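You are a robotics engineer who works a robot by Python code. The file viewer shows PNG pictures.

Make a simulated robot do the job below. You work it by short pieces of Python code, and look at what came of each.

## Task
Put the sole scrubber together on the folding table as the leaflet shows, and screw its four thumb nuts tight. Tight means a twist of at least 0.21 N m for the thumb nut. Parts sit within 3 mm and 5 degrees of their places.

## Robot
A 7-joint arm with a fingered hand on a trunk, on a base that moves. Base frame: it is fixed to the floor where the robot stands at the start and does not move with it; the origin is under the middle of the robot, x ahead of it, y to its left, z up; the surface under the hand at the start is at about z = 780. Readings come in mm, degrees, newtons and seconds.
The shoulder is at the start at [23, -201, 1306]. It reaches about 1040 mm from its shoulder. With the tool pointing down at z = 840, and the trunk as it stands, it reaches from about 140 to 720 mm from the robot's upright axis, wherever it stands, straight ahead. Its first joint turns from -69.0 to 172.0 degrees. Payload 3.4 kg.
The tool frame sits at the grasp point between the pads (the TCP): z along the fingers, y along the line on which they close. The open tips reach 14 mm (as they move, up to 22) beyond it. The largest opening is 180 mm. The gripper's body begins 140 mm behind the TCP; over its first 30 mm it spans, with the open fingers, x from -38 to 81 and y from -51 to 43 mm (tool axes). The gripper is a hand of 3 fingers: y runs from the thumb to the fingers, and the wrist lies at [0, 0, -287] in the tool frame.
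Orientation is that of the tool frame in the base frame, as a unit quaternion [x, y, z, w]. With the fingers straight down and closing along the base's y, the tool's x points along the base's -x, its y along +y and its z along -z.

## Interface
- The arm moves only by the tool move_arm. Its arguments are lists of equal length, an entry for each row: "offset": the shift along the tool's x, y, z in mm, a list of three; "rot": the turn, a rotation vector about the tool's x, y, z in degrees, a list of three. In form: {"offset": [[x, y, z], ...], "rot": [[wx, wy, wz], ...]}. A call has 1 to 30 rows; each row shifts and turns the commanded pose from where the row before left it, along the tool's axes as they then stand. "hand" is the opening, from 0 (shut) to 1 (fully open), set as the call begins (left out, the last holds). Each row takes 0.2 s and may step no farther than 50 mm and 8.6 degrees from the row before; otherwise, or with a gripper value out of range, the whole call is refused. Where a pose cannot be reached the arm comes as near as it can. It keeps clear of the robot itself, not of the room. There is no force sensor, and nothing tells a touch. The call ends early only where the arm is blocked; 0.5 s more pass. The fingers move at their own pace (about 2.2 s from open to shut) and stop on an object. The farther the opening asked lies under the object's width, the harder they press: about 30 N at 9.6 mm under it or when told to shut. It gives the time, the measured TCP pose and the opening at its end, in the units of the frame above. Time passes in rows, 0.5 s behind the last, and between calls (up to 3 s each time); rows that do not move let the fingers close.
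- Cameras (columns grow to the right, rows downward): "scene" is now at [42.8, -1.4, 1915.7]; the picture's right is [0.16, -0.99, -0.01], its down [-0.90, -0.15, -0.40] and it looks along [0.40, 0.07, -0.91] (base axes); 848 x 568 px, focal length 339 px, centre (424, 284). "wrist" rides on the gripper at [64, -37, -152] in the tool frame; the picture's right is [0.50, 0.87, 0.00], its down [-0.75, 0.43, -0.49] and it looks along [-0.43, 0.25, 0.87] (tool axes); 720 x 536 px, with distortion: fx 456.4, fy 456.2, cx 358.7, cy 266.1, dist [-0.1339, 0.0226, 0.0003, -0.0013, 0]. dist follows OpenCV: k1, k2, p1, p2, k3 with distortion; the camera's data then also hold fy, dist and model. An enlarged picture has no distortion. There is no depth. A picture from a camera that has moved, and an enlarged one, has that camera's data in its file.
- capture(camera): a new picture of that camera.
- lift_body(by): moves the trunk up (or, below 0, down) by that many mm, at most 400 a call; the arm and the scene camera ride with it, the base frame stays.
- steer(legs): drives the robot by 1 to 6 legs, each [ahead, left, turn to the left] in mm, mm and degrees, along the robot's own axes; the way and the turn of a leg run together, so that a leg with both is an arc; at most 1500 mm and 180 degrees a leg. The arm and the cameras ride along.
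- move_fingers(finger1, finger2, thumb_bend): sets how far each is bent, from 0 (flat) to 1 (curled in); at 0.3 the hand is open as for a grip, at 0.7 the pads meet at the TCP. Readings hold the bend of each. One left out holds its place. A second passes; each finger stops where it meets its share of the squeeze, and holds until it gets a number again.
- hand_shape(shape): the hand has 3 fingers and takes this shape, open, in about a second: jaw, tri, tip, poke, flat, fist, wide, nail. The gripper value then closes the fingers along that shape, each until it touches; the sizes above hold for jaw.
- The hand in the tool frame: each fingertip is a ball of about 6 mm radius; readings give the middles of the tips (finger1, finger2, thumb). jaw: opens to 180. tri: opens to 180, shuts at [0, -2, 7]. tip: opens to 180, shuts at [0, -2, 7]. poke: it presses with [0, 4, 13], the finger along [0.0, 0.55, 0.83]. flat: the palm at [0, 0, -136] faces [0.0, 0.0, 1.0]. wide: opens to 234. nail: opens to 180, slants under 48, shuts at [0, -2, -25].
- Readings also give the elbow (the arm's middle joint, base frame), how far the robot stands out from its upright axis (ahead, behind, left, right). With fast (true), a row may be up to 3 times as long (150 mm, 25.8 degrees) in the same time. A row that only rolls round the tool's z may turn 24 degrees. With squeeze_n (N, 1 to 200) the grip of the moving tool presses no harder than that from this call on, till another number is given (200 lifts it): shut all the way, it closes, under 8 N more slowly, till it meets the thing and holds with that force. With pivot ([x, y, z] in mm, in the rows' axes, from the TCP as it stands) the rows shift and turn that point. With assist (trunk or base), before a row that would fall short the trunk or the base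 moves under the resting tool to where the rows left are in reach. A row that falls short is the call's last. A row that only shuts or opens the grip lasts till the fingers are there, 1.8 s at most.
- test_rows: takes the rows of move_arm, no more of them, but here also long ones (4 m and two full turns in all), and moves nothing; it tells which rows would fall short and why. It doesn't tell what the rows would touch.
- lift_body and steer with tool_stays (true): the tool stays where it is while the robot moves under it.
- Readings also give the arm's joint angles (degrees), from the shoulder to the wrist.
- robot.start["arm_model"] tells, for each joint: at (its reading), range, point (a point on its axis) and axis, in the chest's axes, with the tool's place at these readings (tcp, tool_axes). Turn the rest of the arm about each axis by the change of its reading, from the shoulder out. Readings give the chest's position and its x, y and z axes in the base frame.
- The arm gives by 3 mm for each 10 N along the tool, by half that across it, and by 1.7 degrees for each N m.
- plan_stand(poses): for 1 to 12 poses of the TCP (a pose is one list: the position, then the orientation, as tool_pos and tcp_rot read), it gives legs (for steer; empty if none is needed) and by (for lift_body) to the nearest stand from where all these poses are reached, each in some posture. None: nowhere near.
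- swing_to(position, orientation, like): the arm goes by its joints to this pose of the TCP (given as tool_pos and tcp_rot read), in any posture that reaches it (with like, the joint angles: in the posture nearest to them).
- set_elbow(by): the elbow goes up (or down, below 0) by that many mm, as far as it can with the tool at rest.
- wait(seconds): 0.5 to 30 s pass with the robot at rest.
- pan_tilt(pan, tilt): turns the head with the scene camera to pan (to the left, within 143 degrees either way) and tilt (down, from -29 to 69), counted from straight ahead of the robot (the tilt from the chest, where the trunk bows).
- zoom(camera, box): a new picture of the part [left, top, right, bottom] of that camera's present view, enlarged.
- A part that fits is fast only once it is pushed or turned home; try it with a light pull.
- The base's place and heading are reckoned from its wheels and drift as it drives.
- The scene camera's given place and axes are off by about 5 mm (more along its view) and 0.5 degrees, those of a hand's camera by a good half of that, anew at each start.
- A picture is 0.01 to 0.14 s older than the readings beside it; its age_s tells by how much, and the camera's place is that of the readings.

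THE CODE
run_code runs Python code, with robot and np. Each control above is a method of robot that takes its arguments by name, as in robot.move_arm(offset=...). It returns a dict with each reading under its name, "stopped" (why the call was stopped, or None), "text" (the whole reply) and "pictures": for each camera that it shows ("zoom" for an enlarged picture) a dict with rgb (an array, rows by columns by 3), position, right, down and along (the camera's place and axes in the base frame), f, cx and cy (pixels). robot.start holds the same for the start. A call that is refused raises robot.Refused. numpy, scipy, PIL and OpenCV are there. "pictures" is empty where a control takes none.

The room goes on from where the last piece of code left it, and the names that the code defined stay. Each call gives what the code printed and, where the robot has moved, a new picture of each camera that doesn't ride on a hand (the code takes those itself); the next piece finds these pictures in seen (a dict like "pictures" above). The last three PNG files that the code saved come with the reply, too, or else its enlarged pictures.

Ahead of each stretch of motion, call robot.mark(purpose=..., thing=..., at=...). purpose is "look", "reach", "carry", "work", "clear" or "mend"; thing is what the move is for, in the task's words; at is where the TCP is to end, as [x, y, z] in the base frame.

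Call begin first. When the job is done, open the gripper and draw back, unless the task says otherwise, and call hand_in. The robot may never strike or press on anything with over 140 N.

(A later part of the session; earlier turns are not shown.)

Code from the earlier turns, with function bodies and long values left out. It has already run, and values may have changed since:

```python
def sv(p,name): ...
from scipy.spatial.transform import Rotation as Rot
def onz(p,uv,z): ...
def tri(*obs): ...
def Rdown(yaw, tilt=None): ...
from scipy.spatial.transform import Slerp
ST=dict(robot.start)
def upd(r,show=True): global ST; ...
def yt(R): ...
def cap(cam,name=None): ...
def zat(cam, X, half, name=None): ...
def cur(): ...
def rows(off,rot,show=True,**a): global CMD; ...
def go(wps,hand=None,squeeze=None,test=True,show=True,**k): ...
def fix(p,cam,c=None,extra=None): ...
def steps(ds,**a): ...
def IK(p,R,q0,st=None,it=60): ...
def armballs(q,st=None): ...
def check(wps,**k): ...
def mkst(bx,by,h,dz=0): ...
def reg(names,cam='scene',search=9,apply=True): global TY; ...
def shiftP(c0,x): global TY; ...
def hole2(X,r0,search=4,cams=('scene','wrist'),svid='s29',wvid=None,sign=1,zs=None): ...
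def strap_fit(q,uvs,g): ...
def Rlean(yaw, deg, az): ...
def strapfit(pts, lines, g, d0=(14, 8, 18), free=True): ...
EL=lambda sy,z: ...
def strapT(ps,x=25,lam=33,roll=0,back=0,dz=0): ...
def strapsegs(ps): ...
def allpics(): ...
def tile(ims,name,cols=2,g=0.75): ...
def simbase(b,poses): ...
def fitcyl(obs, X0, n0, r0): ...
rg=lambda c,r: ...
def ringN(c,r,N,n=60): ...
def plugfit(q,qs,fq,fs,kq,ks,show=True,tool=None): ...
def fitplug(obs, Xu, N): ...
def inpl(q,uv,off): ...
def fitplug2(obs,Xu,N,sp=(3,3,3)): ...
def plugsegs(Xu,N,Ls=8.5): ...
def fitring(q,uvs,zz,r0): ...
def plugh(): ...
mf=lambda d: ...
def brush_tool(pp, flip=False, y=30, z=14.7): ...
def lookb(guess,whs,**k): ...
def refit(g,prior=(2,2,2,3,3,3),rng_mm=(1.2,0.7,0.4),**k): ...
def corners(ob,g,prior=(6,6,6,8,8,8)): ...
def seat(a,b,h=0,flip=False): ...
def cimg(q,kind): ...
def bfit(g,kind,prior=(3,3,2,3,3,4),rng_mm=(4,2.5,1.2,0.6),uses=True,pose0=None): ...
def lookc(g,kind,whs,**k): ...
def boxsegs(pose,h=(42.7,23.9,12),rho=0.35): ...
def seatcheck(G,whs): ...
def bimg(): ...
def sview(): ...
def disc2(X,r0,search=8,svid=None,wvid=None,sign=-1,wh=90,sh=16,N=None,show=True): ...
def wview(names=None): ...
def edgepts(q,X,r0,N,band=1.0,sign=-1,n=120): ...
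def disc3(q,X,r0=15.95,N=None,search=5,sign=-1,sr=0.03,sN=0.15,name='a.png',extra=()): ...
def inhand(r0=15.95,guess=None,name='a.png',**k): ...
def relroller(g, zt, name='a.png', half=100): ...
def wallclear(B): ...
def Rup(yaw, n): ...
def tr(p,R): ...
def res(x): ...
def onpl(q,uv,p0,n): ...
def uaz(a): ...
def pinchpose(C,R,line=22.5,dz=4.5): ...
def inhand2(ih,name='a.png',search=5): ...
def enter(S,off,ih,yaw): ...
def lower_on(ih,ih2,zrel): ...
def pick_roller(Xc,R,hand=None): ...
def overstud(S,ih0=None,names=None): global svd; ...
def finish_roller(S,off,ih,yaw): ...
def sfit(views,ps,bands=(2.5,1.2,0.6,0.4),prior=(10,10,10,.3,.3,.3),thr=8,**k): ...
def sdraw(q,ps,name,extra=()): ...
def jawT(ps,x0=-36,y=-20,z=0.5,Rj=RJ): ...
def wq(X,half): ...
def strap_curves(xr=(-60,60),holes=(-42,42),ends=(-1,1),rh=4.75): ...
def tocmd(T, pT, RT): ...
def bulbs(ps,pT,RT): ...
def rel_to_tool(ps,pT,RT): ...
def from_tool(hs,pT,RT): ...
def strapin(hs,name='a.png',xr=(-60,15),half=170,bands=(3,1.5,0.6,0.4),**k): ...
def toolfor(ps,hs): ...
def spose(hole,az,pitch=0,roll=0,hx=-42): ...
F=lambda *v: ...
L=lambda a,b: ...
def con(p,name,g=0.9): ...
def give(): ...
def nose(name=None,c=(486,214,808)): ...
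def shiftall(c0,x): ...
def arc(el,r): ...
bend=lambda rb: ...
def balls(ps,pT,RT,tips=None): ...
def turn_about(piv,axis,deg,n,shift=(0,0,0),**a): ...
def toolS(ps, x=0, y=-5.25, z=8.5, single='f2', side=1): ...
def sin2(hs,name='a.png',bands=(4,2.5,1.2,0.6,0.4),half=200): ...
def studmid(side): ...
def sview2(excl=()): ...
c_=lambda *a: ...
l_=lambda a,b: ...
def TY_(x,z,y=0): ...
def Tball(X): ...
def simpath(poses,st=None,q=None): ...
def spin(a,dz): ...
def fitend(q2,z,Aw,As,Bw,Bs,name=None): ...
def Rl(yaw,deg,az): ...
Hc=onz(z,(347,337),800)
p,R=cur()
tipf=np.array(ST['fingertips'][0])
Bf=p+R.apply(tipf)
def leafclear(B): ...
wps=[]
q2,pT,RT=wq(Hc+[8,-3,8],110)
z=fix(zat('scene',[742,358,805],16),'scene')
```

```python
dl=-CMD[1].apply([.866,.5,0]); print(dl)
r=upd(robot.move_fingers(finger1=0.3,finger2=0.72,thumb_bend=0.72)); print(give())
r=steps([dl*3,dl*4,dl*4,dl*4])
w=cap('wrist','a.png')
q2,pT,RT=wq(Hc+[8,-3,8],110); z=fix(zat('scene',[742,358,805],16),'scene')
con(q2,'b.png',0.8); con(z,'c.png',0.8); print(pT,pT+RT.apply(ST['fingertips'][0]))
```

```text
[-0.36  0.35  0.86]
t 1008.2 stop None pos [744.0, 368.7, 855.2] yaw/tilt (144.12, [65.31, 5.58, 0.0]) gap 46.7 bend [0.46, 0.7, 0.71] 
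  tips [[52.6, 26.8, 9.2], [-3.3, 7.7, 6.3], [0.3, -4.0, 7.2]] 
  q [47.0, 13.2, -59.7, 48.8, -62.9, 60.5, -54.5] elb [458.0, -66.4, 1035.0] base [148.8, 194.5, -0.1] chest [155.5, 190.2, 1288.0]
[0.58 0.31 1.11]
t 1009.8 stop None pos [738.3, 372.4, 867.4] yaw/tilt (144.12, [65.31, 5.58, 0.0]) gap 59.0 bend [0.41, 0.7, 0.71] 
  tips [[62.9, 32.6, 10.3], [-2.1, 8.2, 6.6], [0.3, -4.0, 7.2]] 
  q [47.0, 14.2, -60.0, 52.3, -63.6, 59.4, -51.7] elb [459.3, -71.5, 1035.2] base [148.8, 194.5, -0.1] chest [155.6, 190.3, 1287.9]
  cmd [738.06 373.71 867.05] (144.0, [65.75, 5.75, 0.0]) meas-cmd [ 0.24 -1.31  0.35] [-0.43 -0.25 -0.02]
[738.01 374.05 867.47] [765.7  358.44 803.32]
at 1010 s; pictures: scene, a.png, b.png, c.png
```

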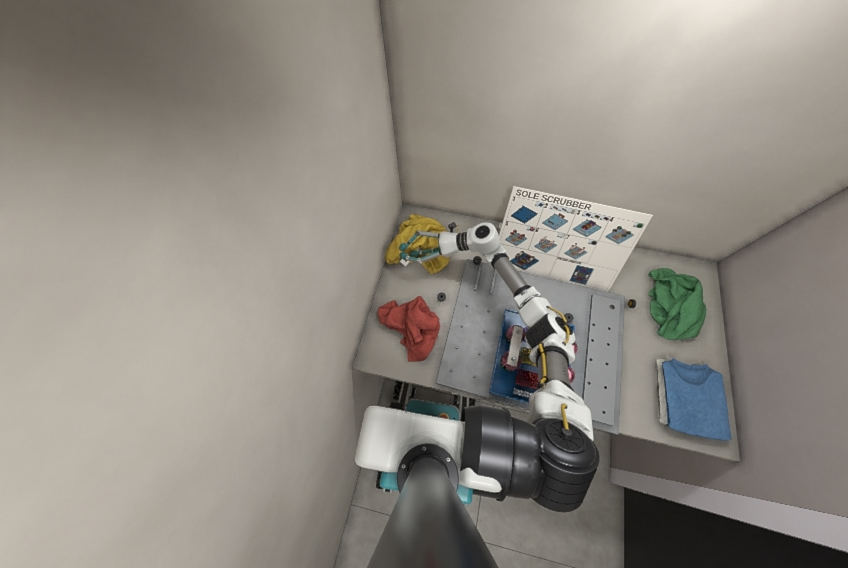

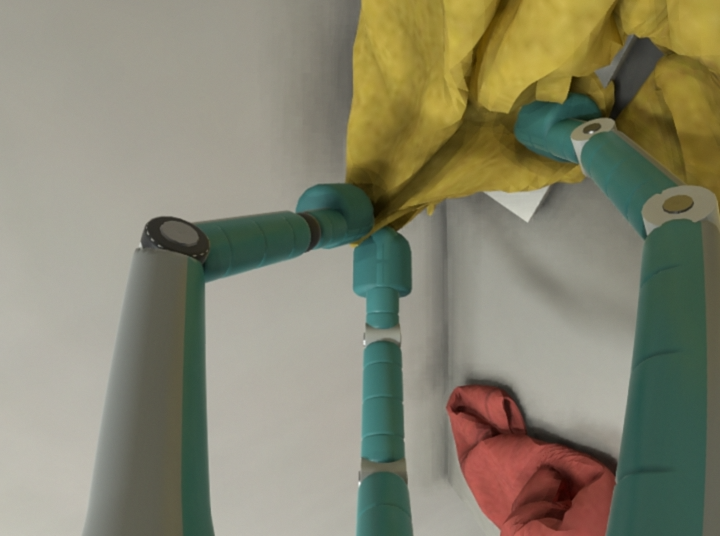

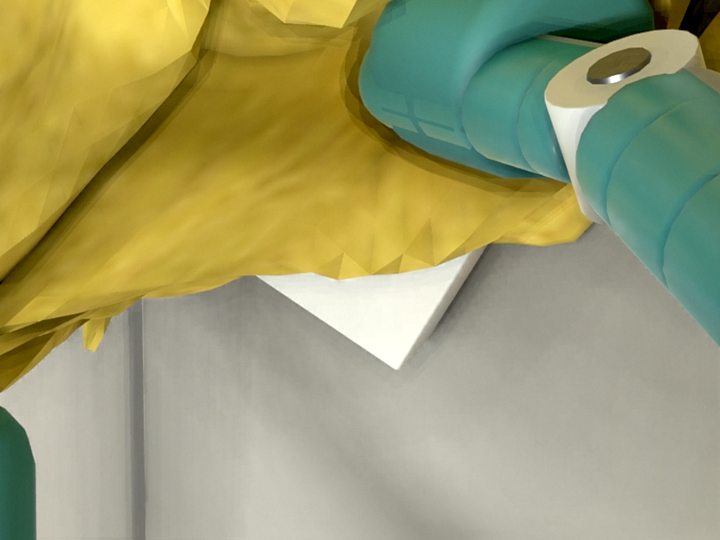

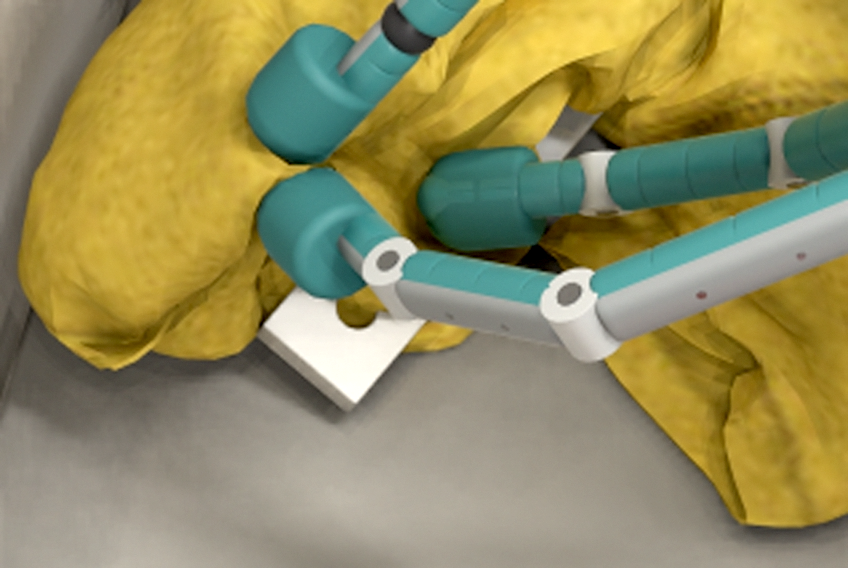

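```python
p,R=cur(); tipf=np.array(ST['fingertips'][0]); Bf=p+R.apply(tipf)
wps=[]
for f in (1/3,2/3,1):
    R2=Rl(144-54*f,66-4*f,-85-10*f); tf=tipf*[1-0.08*f,1-0.08*f,1]; wps.append((Bf-R2.apply(tf),R2)); d=-R2.apply([.866,.5,0]); print(wps[-1][0],np.degrees(np.arctan2(d[1],d[0])).round(),np.degrees(np.arcsin(d[2])).round())
simpath(wps)
q=np.array(ST['joint angles'])
for p2,R2 in wps: q,e=IK(p2,R2,q,it=200); B=armballs(q); print(B[14][0].round(),B[5][0].round(),B[-1][0].round(),leafclear(B))
```

```text
[756.65 378.39 868.96] 102.0 64.0
[775.17 379.01 866.69] 66.0 62.0
[791.97 375.62 860.73] 40.0 53.0
[757. 378. 869.] (126.0, [64.64, 1.88, 0.0]) [ 48.  14. -61.  51. -63.  57. -36.] 0.1 {'right': (586, 'elbow'), 'left': (172, 'hand'), 'far': (116, 'cam'), 'table': (98, 'cam')}
[775. 379. 867.] (108.0, [63.31, -1.84, 0.0]) [ 49.  14. -63.  51. -63.  53. -19.] 0.2 {'right': (588, 'elbow'), 'left': (169, 'hand'), 'far': (118, 'cam'), 'table': (83, 'cam')}
[792. 376. 861.] (90.0, [61.76, -5.4, 0.0]) [ 50.  14. -64.  50. -62.  50.  -2.] 0.2 {'right': (588, 'elbow'), 'left': (169, 'hand'), 'far': (126, 'cam'), 'table': (69, 'cam')}
[763.  90. 932.] [ 464.  -69. 1041.] [837. 219. 906.] 49
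[768.  92. 936.] [ 469.  -67. 1047.] [834. 208. 891.] 50
[770.  91. 937.] [ 472.  -67. 1051.] [825. 197. 877.] 49
at 1010 s; pictures: none, as the robot has not moved
```

```python
r=go(wps,v=12,w=5,blend=5)
w=cap('wrist','a.png')
q2,pT,RT=wq(Hc+[8,-3,8],110); z=fix(zat('scene',[745,362,805],16),'scene')
con(q2,'b.png',0.8); con(z,'c.png',0.8); print(pT,pT+RT.apply(ST['fingertips'][0]))
```

```text
t 1012.8 stop None pos [792.2, 375.3, 862.4] yaw/tilt (90.0, [61.8, -5.28, 0.0]) gap 72.9 bend [0.35, 0.71, 0.71] 
  tips [[74.5, 43.4, 9.6], [-1.5, 7.3, 5.2], [0.3, -4.0, 7.2]] 
  q [50.6, 13.8, -64.8, 50.2, -63.0, 49.5, -1.2] elb [472.6, -65.7, 1052.0] base [148.8, 194.5, -0.1] chest [156.0, 189.3, 1287.3]
  cmd [791.97 375.62 860.73] (90.0, [61.76, -5.4, 0.0]) meas-cmd [ 0.23 -0.32  1.67] [0.04 0.1  0.06]
[790.39 377.28 862.23] [751.26 352.55 788.86]
at 1014 s; pictures: scene, a.png, b.png, c.png
```

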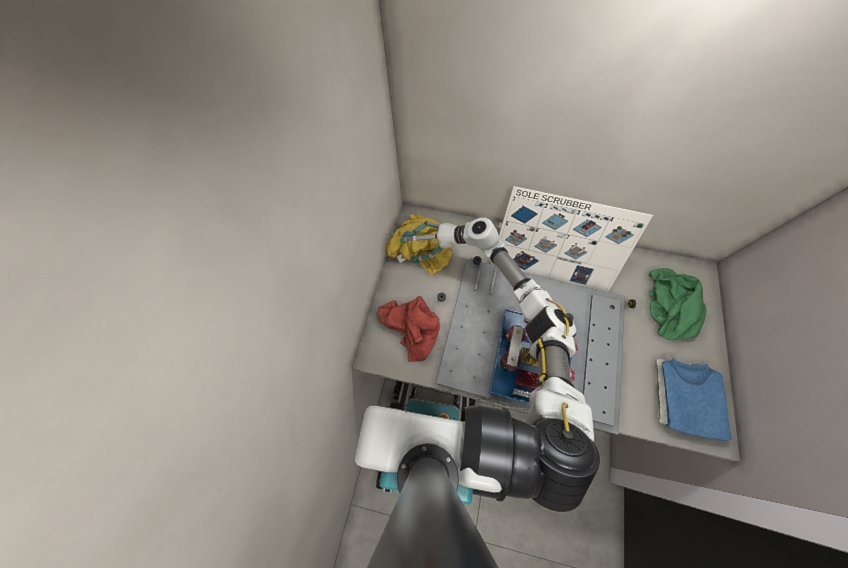

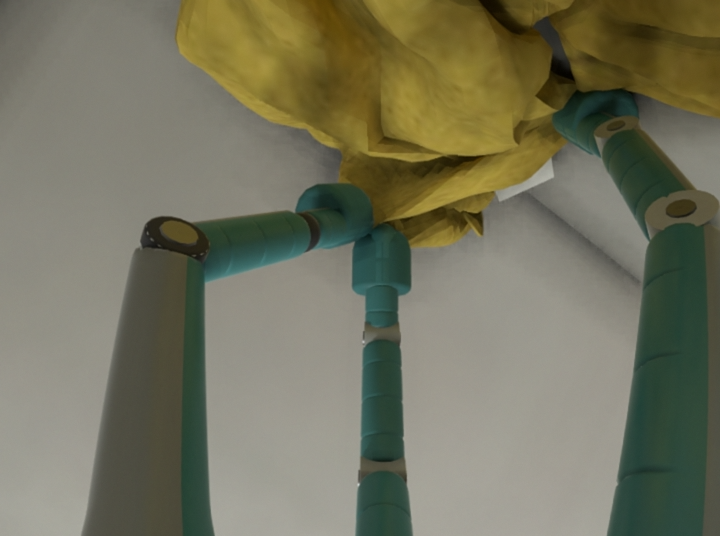

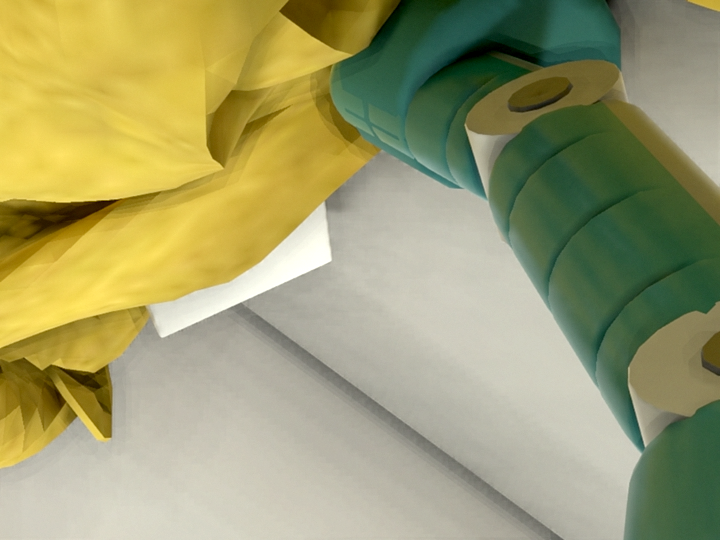

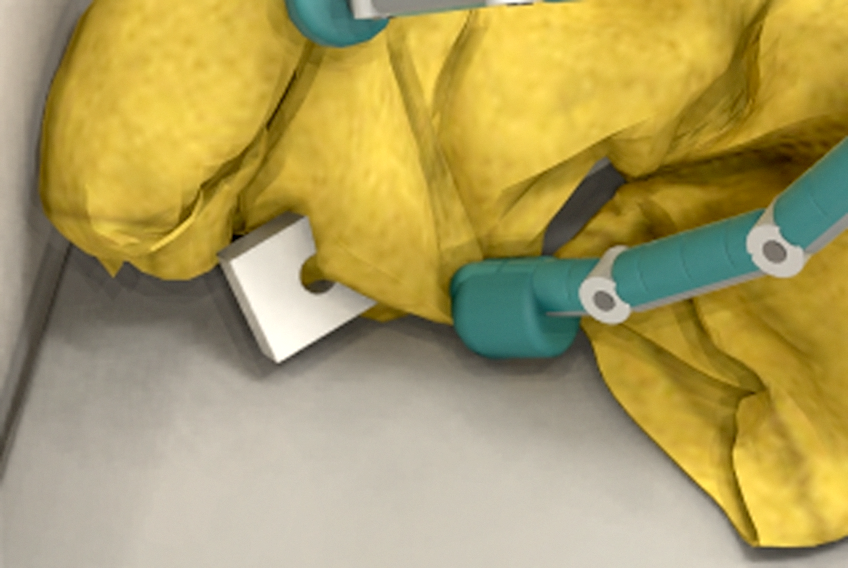

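```python
g=spose([735,378,808],-48,10,10)
pts=[(z,c_(-60,14,0),(226,258),2),(z,c_(-60,-14,0),(280,362),2),(z,c_(-60,14,-8),(217,254),3),(q2,c_(-60,-14,0),(331,261),1.5),(q2,c_(-60,14,0),(160,337),1.5),(z,c_(-42,0,0),(319,273),2)]
lines=[(q2,l_((-60,-14,0),(60,-14,0)),(324,203),1.5),(z,l_((-60,14,0),(60,14,0)),(304,218),2),(z,l_((-60,-14,0),(60,-14,0)),(374,303),2)]
psY12=strapfit(pts,lines,g,free=False); print(psY12[0],psY12[1].as_euler('ZYX',degrees=True))
q3,_,_=wq(psY12[0],190); sdraw(q3,psY12,'a.png'); z3=fix(zat('scene',psY12[0],30),'scene'); sdraw(z3,psY12,'b.png'); balls(psY12,pT,RT)
for x in (-60,-42,0,42,60): print(x,psY12[0]+psY12[1].apply([x,0,0]))
```

```text
res [ 0.5  1.4 -0.5  0.2 -0.6 -0.5  0.9 -0.5 -2.4  0.5  0.2 -0.5 -0.1  1.4 -0.8  0.   0.   0. ] d [14.  8. 18.]
[774.53 356.33 802.5 ] [-46.26  -0.5   48.17]
f1 strap frame [-13.5 -23.    5.5] z 788.9
f2 strap frame [-12.5  59.9  20.3] z 860.6
th strap frame [-4.9 64.3 12.8] z 858.9
-60 [733.05 399.68 801.97]
-42 [745.49 386.68 802.13]
0 [774.53 356.33 802.5 ]
42 [803.56 325.99 802.87]
60 [816.01 312.98 803.03]
at 1015 s; pictures: a.png, b.png
```

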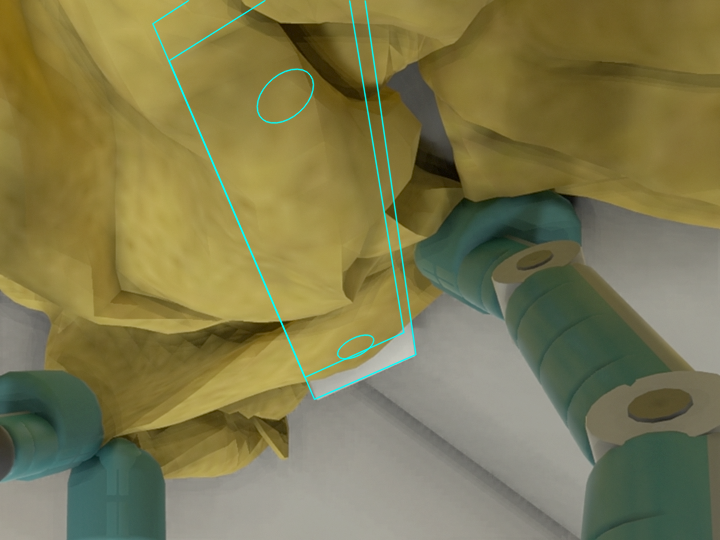

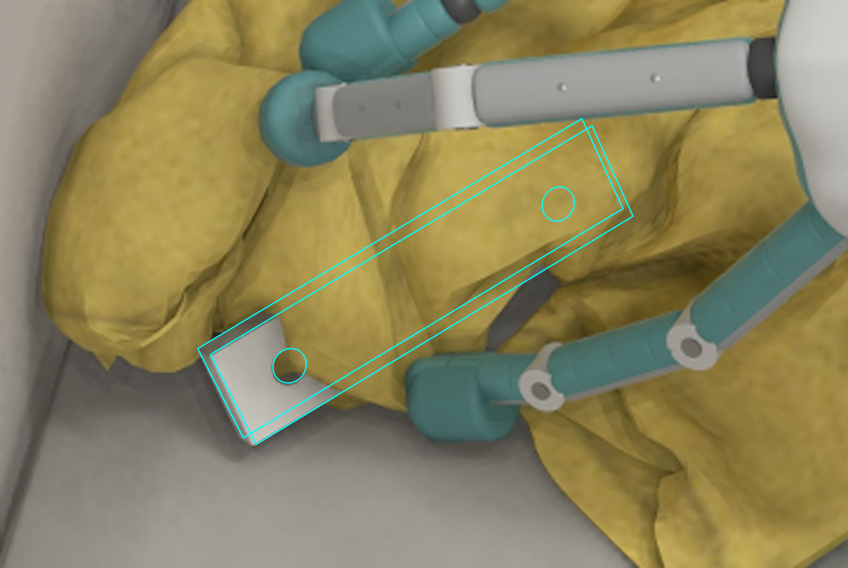

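```python
robot.mark(purpose='carry',thing='yellow shirt',at=[730,282,826])
r=upd(robot.move_fingers(finger1=0.56),False)
wps=[(np.array([772,350,862.]),Rl(100,40,-90)),(np.array([742,305,845.]),Rl(110,12,-90)),(np.array([730,282,826.]),Rdown(112))]
check(wps,v=20,w=7)
r=go(wps,v=20,w=7,blend=12,squeeze=20)
w=cap('wrist','a.png')
z=fix(zat('scene',[770,300,800],48,'c.png'),'scene')
```

```text
rows 12 q end [ 79.   6. -98.  58. -95.  75.  32.] err 0.2 clear {'right': (578, 'elbow'), 'left': (110, 'wrist'), 'far': (121, 'wrist'), 'table': (78, 'cam')} | every row is in reach
t 1019.4 stop None pos [731.4, 282.7, 826.0] yaw/tilt (112.02, [0.13, -0.22, 0.0]) gap 26.8 bend [0.56, 0.71, 0.7] 
  tips [[33.4, 18.5, 8.2], [-2.0, 6.4, 4.6], [-0.1, -5.7, 6.9]] 
  q [79.0, 6.0, -98.1, 58.0, -95.7, 75.7, 31.8] elb [551.6, -12.3, 1203.4] base [148.8, 194.5, -0.1] chest [157.0, 190.5, 1288.4]
  cmd [730. 282. 826.] (112.0, [0.0, 0.0, 0.0]) meas-cmd [1.4 0.7 0. ] [ 0.13 -0.22  0.02]
at 1020 s; pictures: scene, a.png, c.png
```

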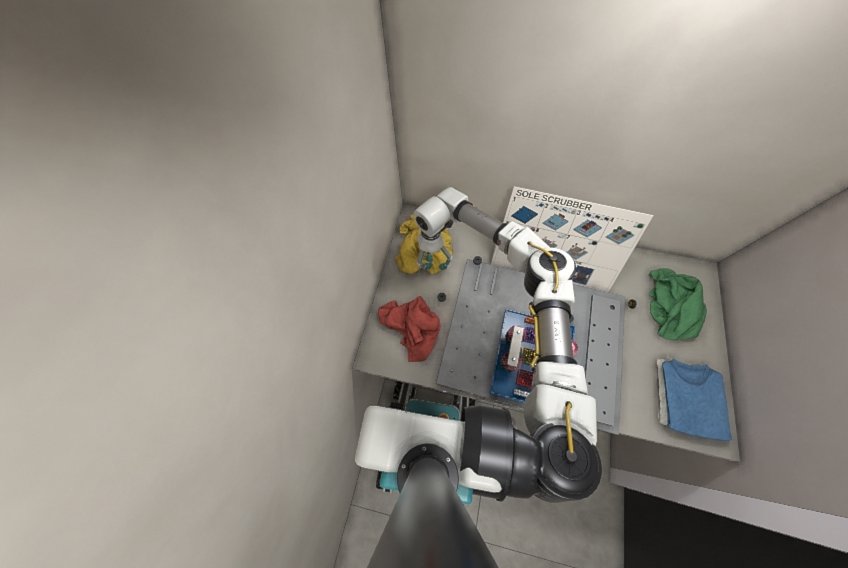

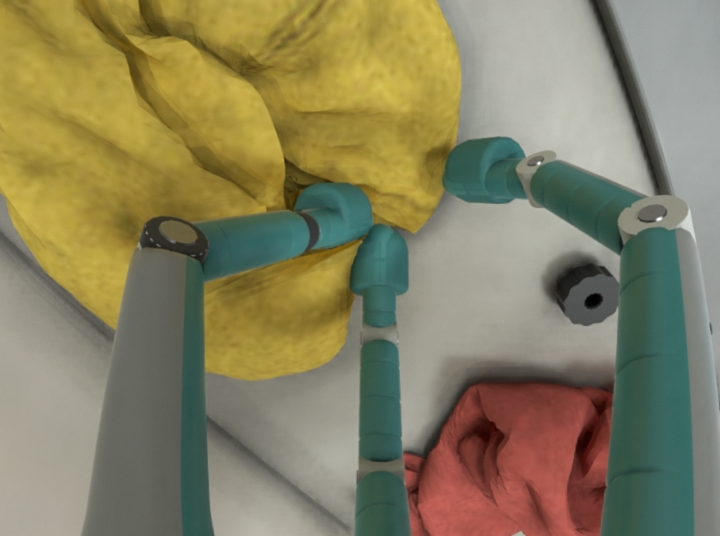

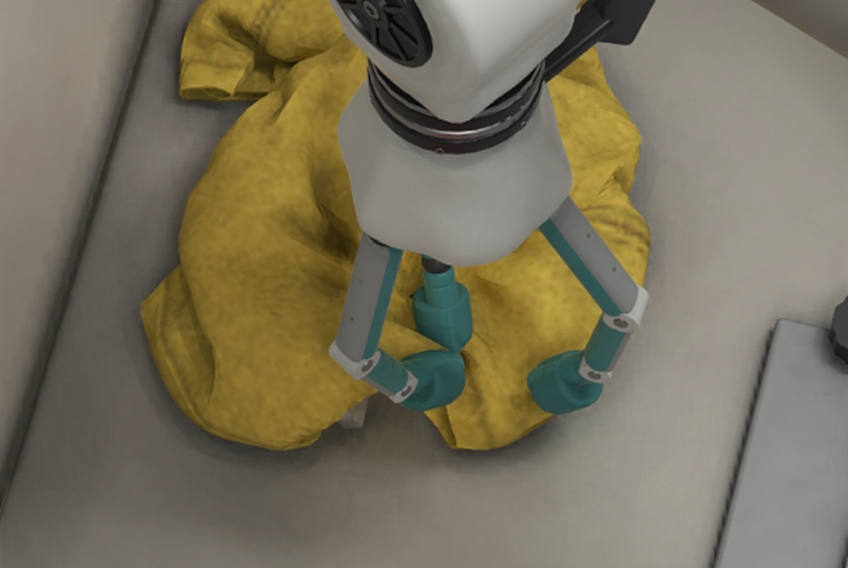

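```python
Xs=onz(z,(355,412),790); print(Xs)
z2=fix(zat('scene',Xs,14),'scene'); con(z2,'a.png',0.6)
q2,pT,RT=wq(Xs,110); con(q2,'b.png',0.7)
```

```text
[711.88 319.2  790.  ]
at 1020 s; pictures: a.png, b.png
```

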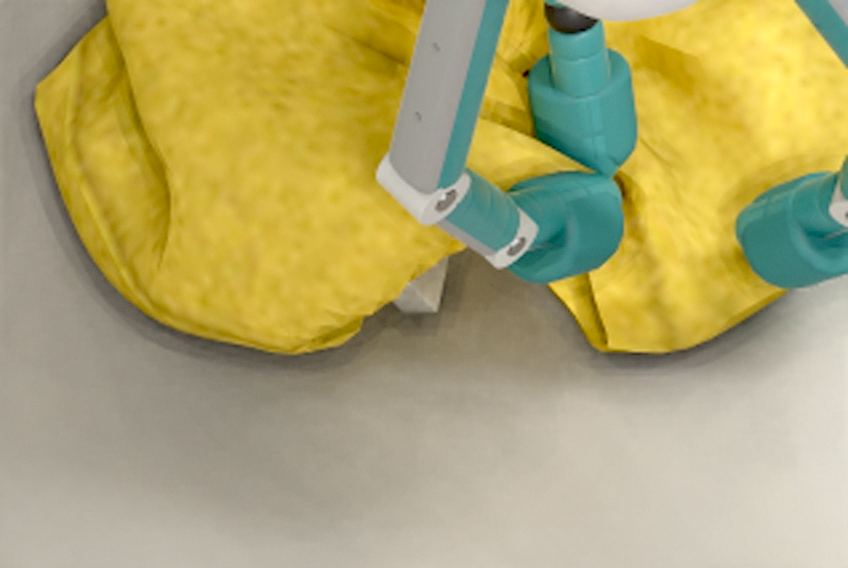

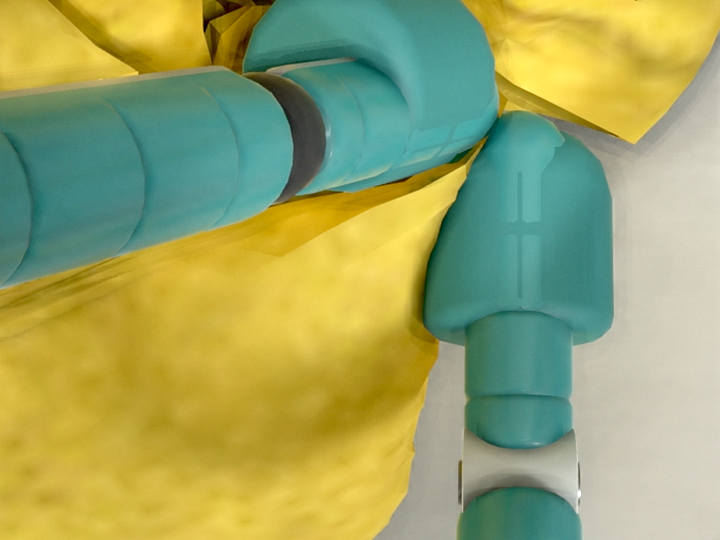

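```python
robot.mark(purpose='carry',thing='yellow shirt',at=[768,350,832])
wps=[(np.array([745,312,846.]),Rdown(112)),(np.array([768,350,834.]),Rl(112,8,-90))]
check(wps,v=18)
r=go(wps,v=18,blend=12)
w=cap('wrist','a.png')
z2=fix(zat('scene',[725,325,800],16),'scene'); con(z2,'b.png',0.7)
z=fix(zat('scene',[770,310,800],48,'c.png'),'scene')
```

```text
rows 7 q end [ 77.  -2. -93.  42. -92.  72.  22.] err 0.1 clear {'right': (647, 'upper'), 'left': (69, 'hand'), 'far': (117, 'wrist'), 'table': (166, 'hand')} | every row is in reach
t 1022.2 stop None pos [767.4, 350.2, 832.3] yaw/tilt (112.08, [8.05, -0.17, 0.0]) gap 26.8 bend [0.56, 0.71, 0.7] 
  tips [[33.4, 18.5, 8.2], [-2.0, 6.4, 4.6], [-0.1, -5.7, 6.9]] 
  q [76.8, -1.8, -93.3, 42.3, -92.0, 71.9, 22.1] elb [543.2, 41.0, 1192.9] base [148.8, 194.5, -0.1] chest [158.1, 192.3, 1289.1]
  cmd [768. 350. 834.] (112.0, [8.0, 0.0, 0.0]) meas-cmd [-0.6  0.2 -1.7] [ 0.05 -0.18  0.07]
at 1022 s; pictures: scene, a.png, b.png, c.png
```

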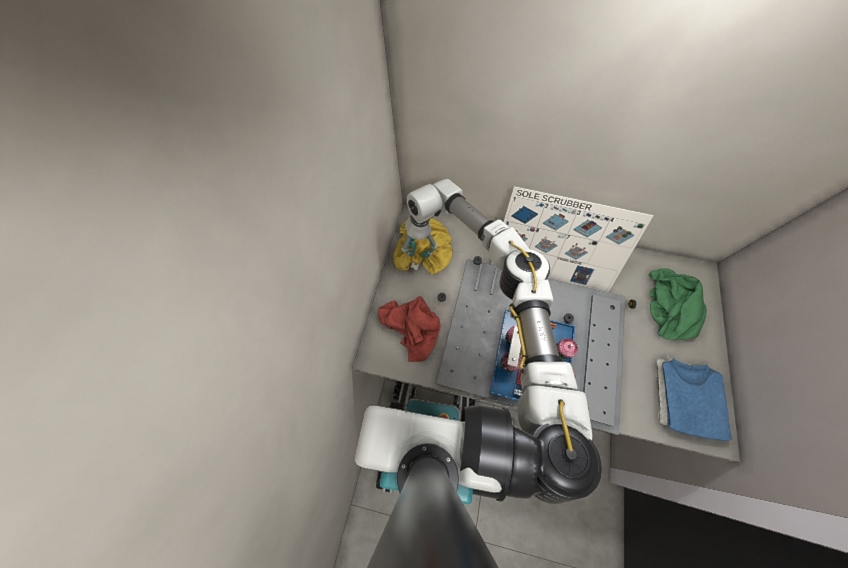

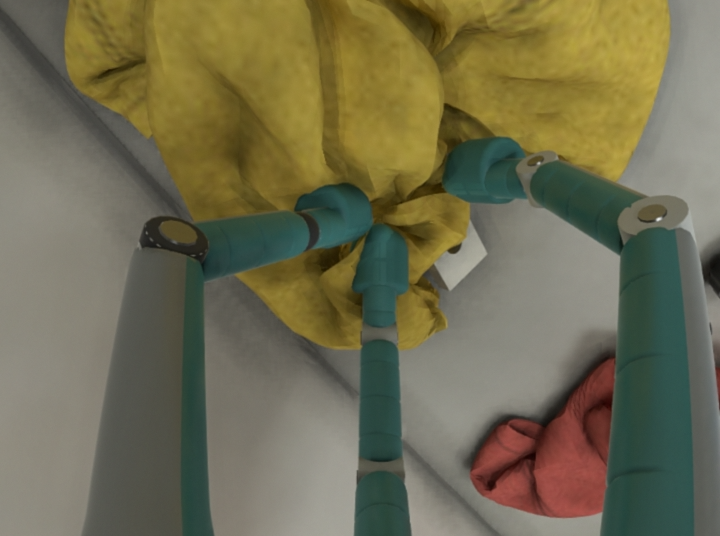

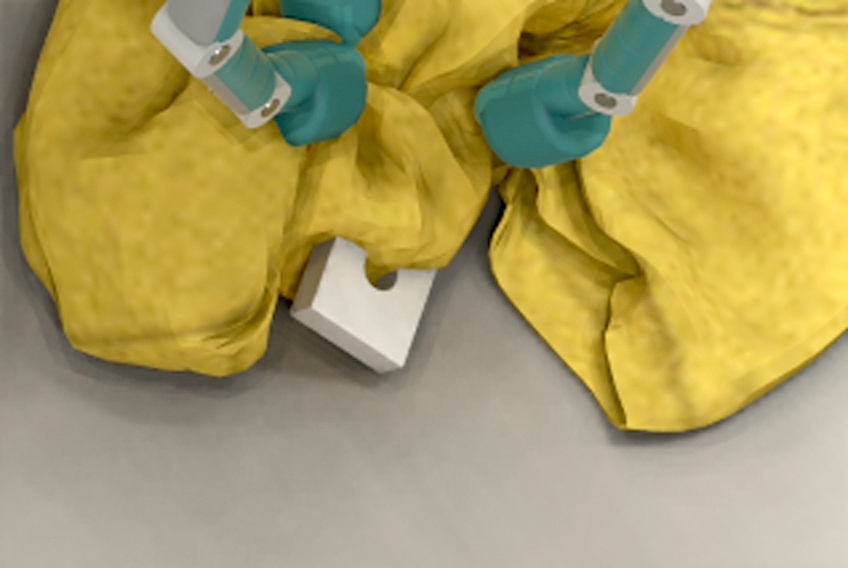

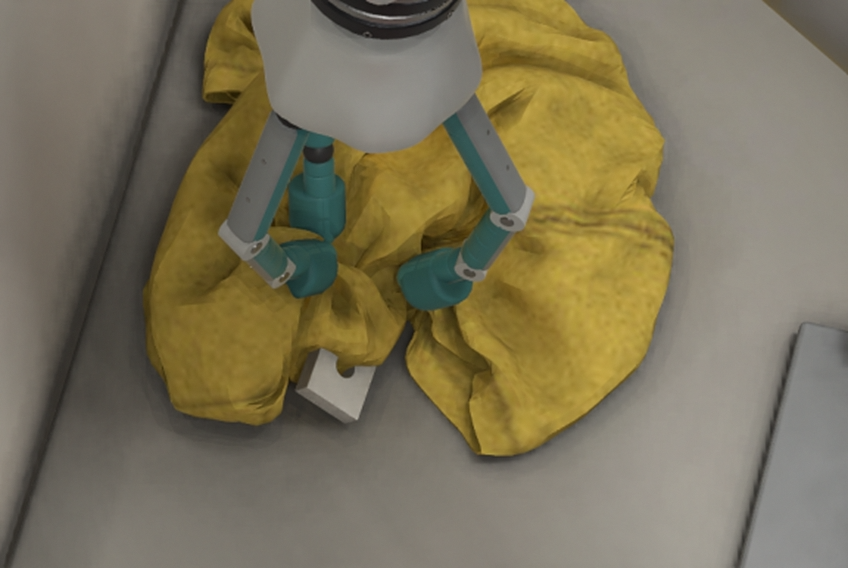

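```python
robot.mark(purpose='reach',thing='white strap',at=[722,332,800])
r=upd(robot.move_fingers(finger2=0.58,thumb_bend=0.58))
p,R=cur()
wps=[(p+[-3,-2,24],R),(np.array([724,334,856.]),Rdown(50))]
check(wps,v=22)
r=go(wps,v=22,blend=12)
w=cap('wrist','c.png')
q2,pT,RT=wq([726,332,795],80); z=fix(zat('scene',[726,332,795],14),'scene')
con(q2,'a.png',0.8); con(z,'b.png',0.8); print(pT)
```

```text
t 1023.6 stop None pos [767.4, 350.0, 832.3] yaw/tilt (112.08, [8.05, -0.17, 0.0]) gap 49.0 bend [0.56, 0.57, 0.57] 
  tips [[33.4, 18.5, 8.2], [-31.5, 18.1, 7.4], [0.1, -35.2, 7.3]] 
  q [76.8, -1.8, -93.3, 42.3, -92.0, 71.9, 22.1] elb [543.2, 41.0, 1192.9] base [148.8, 194.5, -0.1] chest [158.2, 192.3, 1289.1]
rows 12 q end [ 80.  -0. -96.  54. -95.  79.  95.] err 0.0 clear {'right': (658, 'upper'), 'left': (58, 'wrist'), 'far': (117, 'wrist'), 'table': (178, 'hand')} | every row is in reach
t 1026.8 stop None pos [724.5, 334.2, 854.8] yaw/tilt (49.9, [-0.05, 0.1, 0.0]) gap 49.4 bend [0.56, 0.57, 0.57] 
  tips [[33.4, 18.5, 8.2], [-31.5, 18.1, 7.4], [0.2, -35.2, 8.3]] 
  q [80.5, -0.5, -96.2, 53.6, -95.1, 79.0, 95.6] elb [548.8, 27.9, 1213.5] base [148.8, 194.5, -0.1] chest [158.0, 192.4, 1289.1]
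  cmd [724. 334. 856.] (50.0, [0.0, 0.0, 0.0]) meas-cmd [ 0.5  0.2 -1.2] [-0.05  0.1  -0.1 ]
[723.09 336.09 855.65]
at 1027 s; pictures: scene, c.png, a.png, b.png
```

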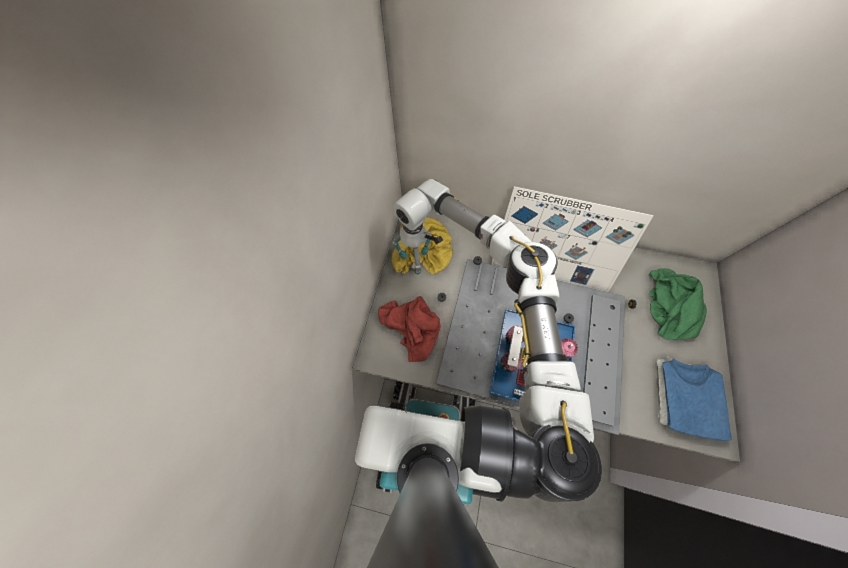

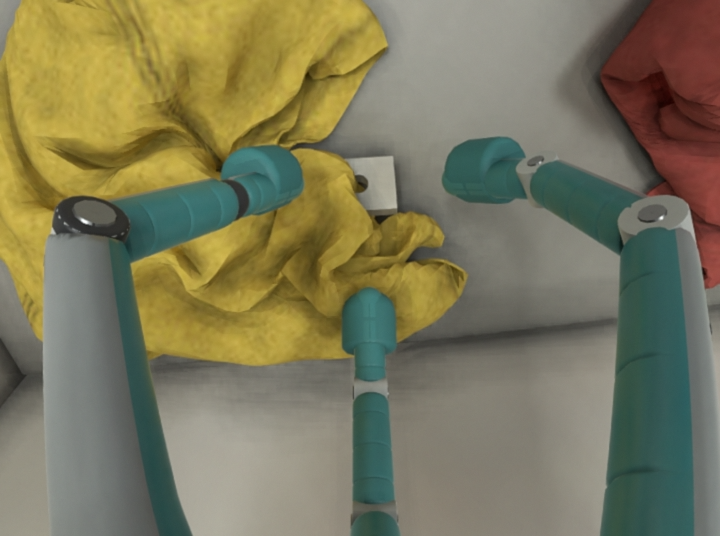

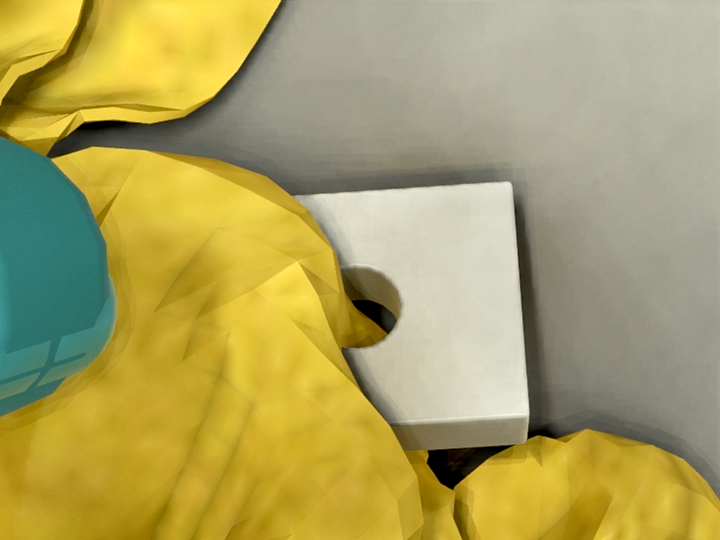

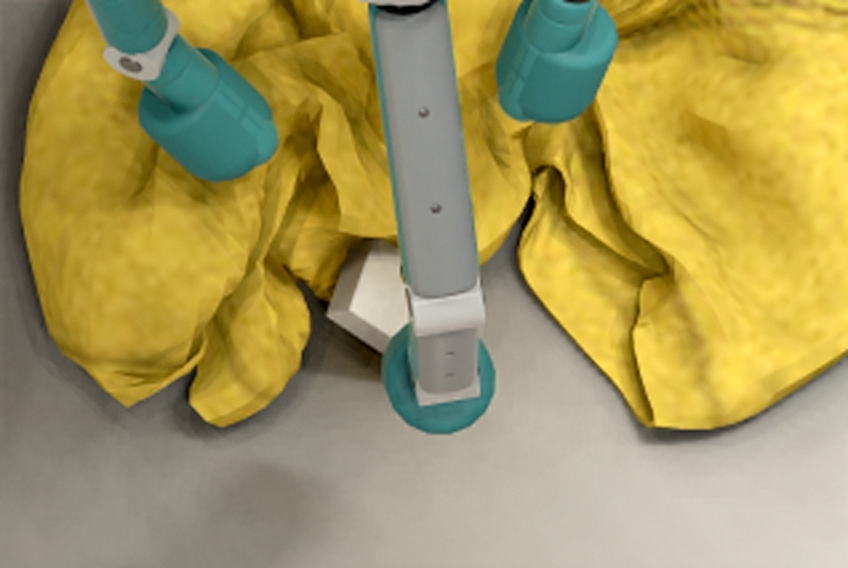

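```python
print(cur()[0],yt(cur()[1]),ST['bend'],ST['fingertips'])
w=cap('wrist','w.png')
q2,pT,RT=wq(np.array([735,330,795.]),130); sv(q2,'q2.png')
z=zat('scene',np.array([770,300,800.]),60,'z.png'); z=fix(z,'scene')
print(pT,yt(RT))
```

```text
[724. 334. 856.] (50.0, [0.0, 0.0, 0.0]) [0.56, 0.57, 0.57] [[33.4, 18.5, 8.2], [-31.5, 18.1, 7.4], [0.2, -35.2, 8.3]]
[723.09 336.09 855.65] (49.84, [-0.02, 0.06, 0.0])
at 1027 s; pictures: w.png, q2.png, z.png
```

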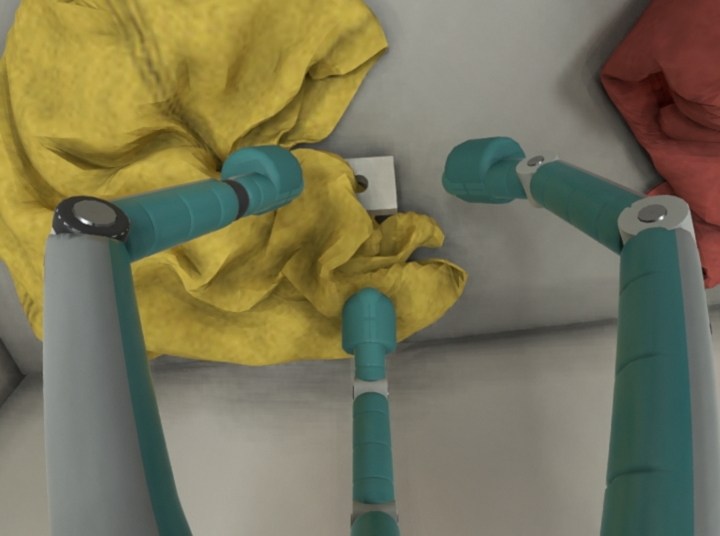

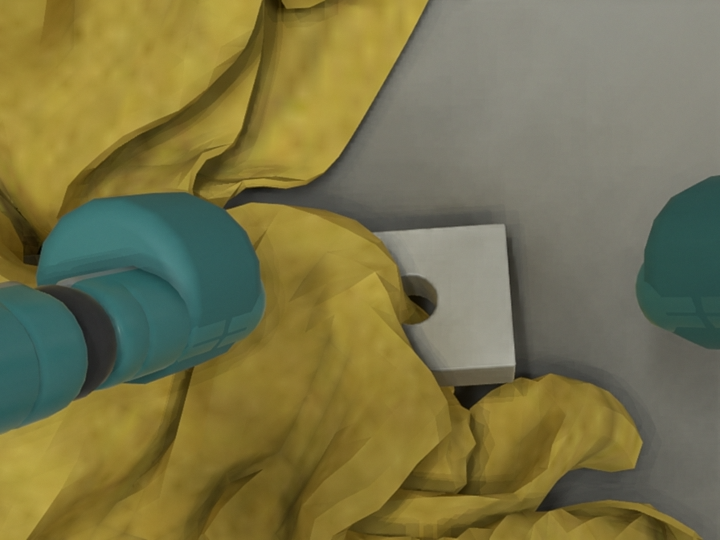

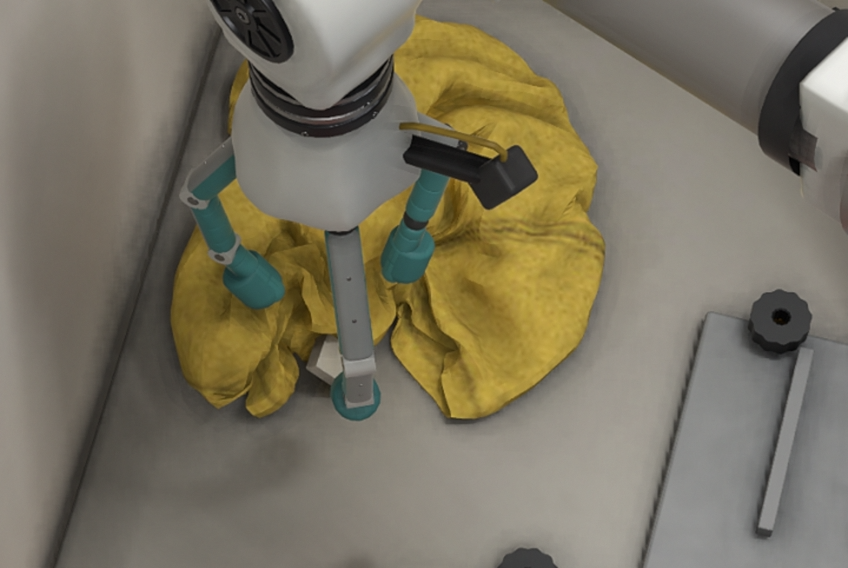

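```python
q2,pT,RT=wq(np.array([718,336,790.]),70); sv(q2,'q2.png')
z=zat('scene',np.array([718,345,790.]),24,'z.png'); z=fix(z,'scene')
print(q2['position'],z['position'])
```

```text
[ 714.98  261.46 1010.53] [ 191.34  200.98 1903.95]
at 1027 s; pictures: q2.png, z.png
```

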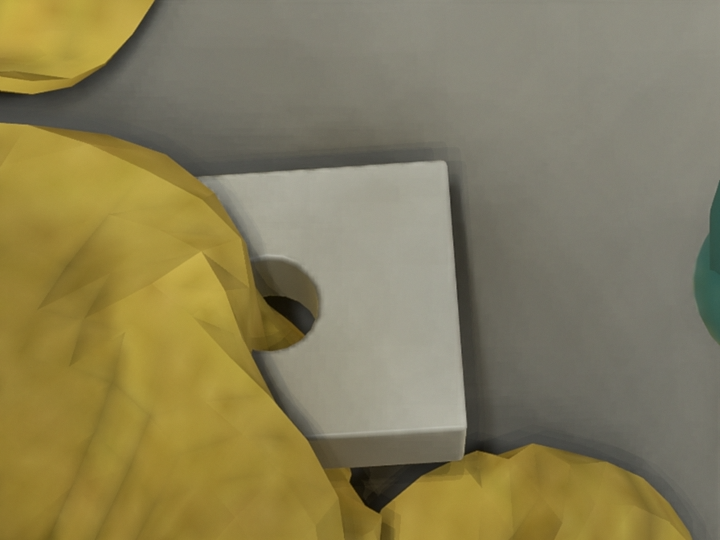

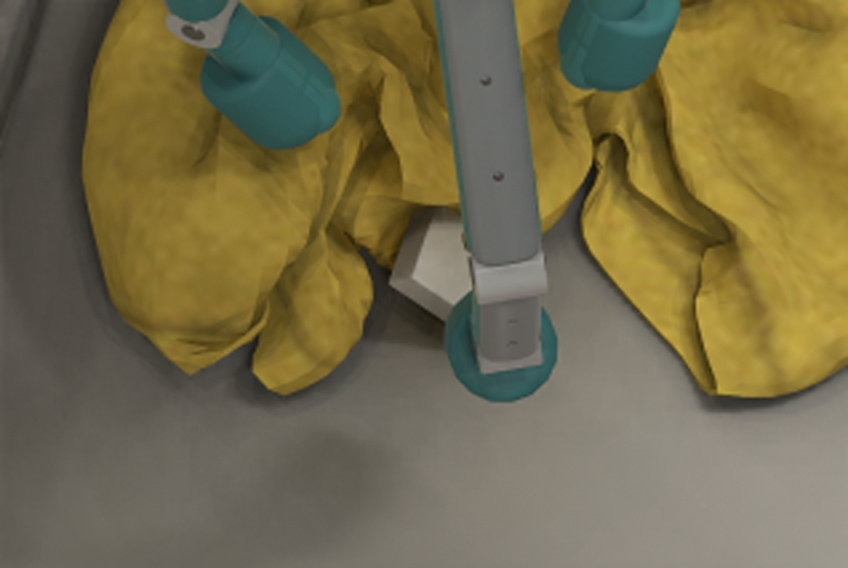

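```python
g=spose([730,330,795],-12,0,38)
pts=[(q2,c_(-60,-14,0),(446,161),1),(q2,c_(-60,14,0),(466,428),1),(q2,c_(-60,14,-8),(463,459),1),(q2,c_(-42,0,0),(274,302),2),
     (z,c_(-60,14,0),(411,277),2),(z,c_(-60,14,-8),(389,283),2)]
lines=[(q2,l_((-60,-14,0),(-30,-14,0)),(200,177),1),(q2,l_((-60,14,0),(-30,14,0)),(308,437),1),(q2,l_((-60,14,-8),(-30,14,-8)),(325,468),1),
       (z,l_((-60,-14,0),(-60,14,0)),(452,307),2),(z,l_((-60,-14,-8),(-60,14,-8)),(445,322),2),(z,l_((-60,14,0),(-30,14,0)),(437,208),2),(z,l_((-60,14,-8),(-30,14,-8)),(417,210),2)]
ps=strapfit(pts,lines,g,free=False)
print(ps[0],ps[1].as_euler('ZYX',degrees=True))
for c in [(-60,-14,-8),(-60,-14,0),(-60,14,0),(-60,14,-8),(-42,0,0),(60,-14,-8),(60,14,0)]: print(c,(ps[0]+ps[1].apply(c)).round(1))
q3,_,_=wq(ps[0]+ps[1].apply([-40,10,0]),200); sdraw(q3,ps,'a.png')
z3=fix(zat('scene',ps[0],45),'scene'); sdraw(z3,ps,'b.png')
```

```text
res [ 0.1 -0.3  0.2 -0.9  0.2  1.  -3.2  0.6 -0.5  0.  -1.1 -0.6 -0.6 -0.4  0.3 -0.1  0.3  1.6  2.6  0.   0.   0. ] d [14.  8. 18.]
[768.56 329.29 798.68] [-6.7   0.38 45.66]
(-60, -14, -8) [708.4 332.3 783.5]
(-60, -14, 0) [707.8 326.6 789.1]
(-60, 14, 0) [710.2 346.  809.1]
(-60, 14, -8) [710.8 351.7 803.5]
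(-42, 0, 0) [726.9 334.2 799. ]
(60, -14, -8) [827.6 318.3 782.7]
(60, 14, 0) [829.4 332.  808.3]
at 1027 s; pictures: a.png, b.png
```

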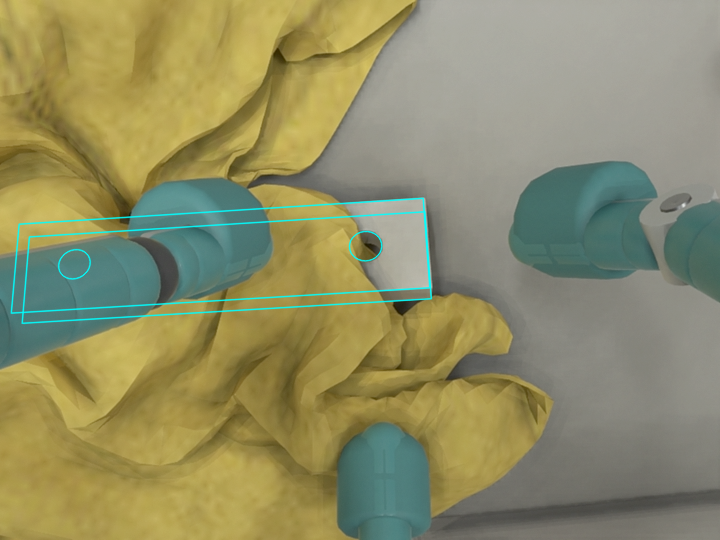

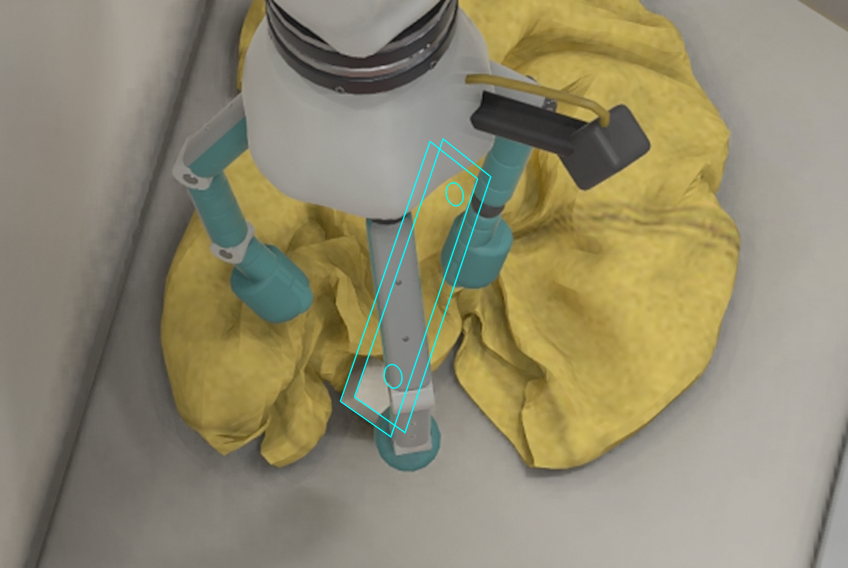

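```python
for a,b in [((507,353),(277,466)),((552,403),(222,453))]:
    print(tri((q3,a),(z3,b)))
for zz in (782,790,798):
    print(zz,'flap edge wrist',[onz(q3,u,zz).round(0)[:2].tolist() for u in [(405,313),(440,294),(470,294),(500,315),(512,340)]])
    print(zz,'flap edge scene',[onz(z3,u,zz).round(0)[:2].tolist() for u in [(318,385),(330,410),(322,432),(300,456),(277,466)]])
    print(zz,'fold wrist',[onz(q3,u,zz).round(0)[:2].tolist() for u in [(260,185),(310,188),(345,203),(362,230),(370,270),(390,305)]])
    print(zz,'right lobe',[onz(q3,u,zz).round(0)[:2].tolist() for u in [(240,178),(312,173),(340,130)]])
```

```text
(array([687.51, 375.33, 792.73]), [4.13, 4.13])
(array([679.56, 390.94, 808.06]), [0.32, 0.32])
782 flap edge wrist [[719.0, 365.0], [707.0, 360.0], [698.0, 362.0], [689.0, 371.0], [686.0, 381.0]]
782 flap edge scene [[726.0, 364.0], [716.0, 358.0], [707.0, 359.0], [695.0, 366.0], [689.0, 374.0]]
782 fold wrist [[755.0, 316.0], [741.0, 320.0], [731.0, 326.0], [728.0, 335.0], [728.0, 348.0], [724.0, 361.0]]
782 right lobe [[760.0, 313.0], [739.0, 315.0], [729.0, 305.0]]
790 flap edge wrist [[719.0, 361.0], [708.0, 357.0], [699.0, 358.0], [690.0, 367.0], [687.0, 376.0]]
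790 flap edge scene [[723.0, 363.0], [713.0, 357.0], [703.0, 358.0], [691.0, 364.0], [686.0, 372.0]]
790 fold wrist [[754.0, 314.0], [740.0, 318.0], [731.0, 324.0], [727.0, 332.0], [727.0, 345.0], [723.0, 357.0]]
790 right lobe [[759.0, 311.0], [738.0, 313.0], [728.0, 303.0]]
798 flap edge wrist [[719.0, 357.0], [708.0, 353.0], [699.0, 355.0], [691.0, 363.0], [688.0, 372.0]]
798 flap edge scene [[719.0, 362.0], [709.0, 356.0], [699.0, 357.0], [688.0, 363.0], [682.0, 371.0]]
798 fold wrist [[752.0, 312.0], [739.0, 316.0], [730.0, 321.0], [727.0, 330.0], [727.0, 342.0], [723.0, 354.0]]
798 right lobe [[757.0, 309.0], [737.0, 312.0], [728.0, 302.0]]
at 1027 s; pictures: none, as the robot has not moved
```

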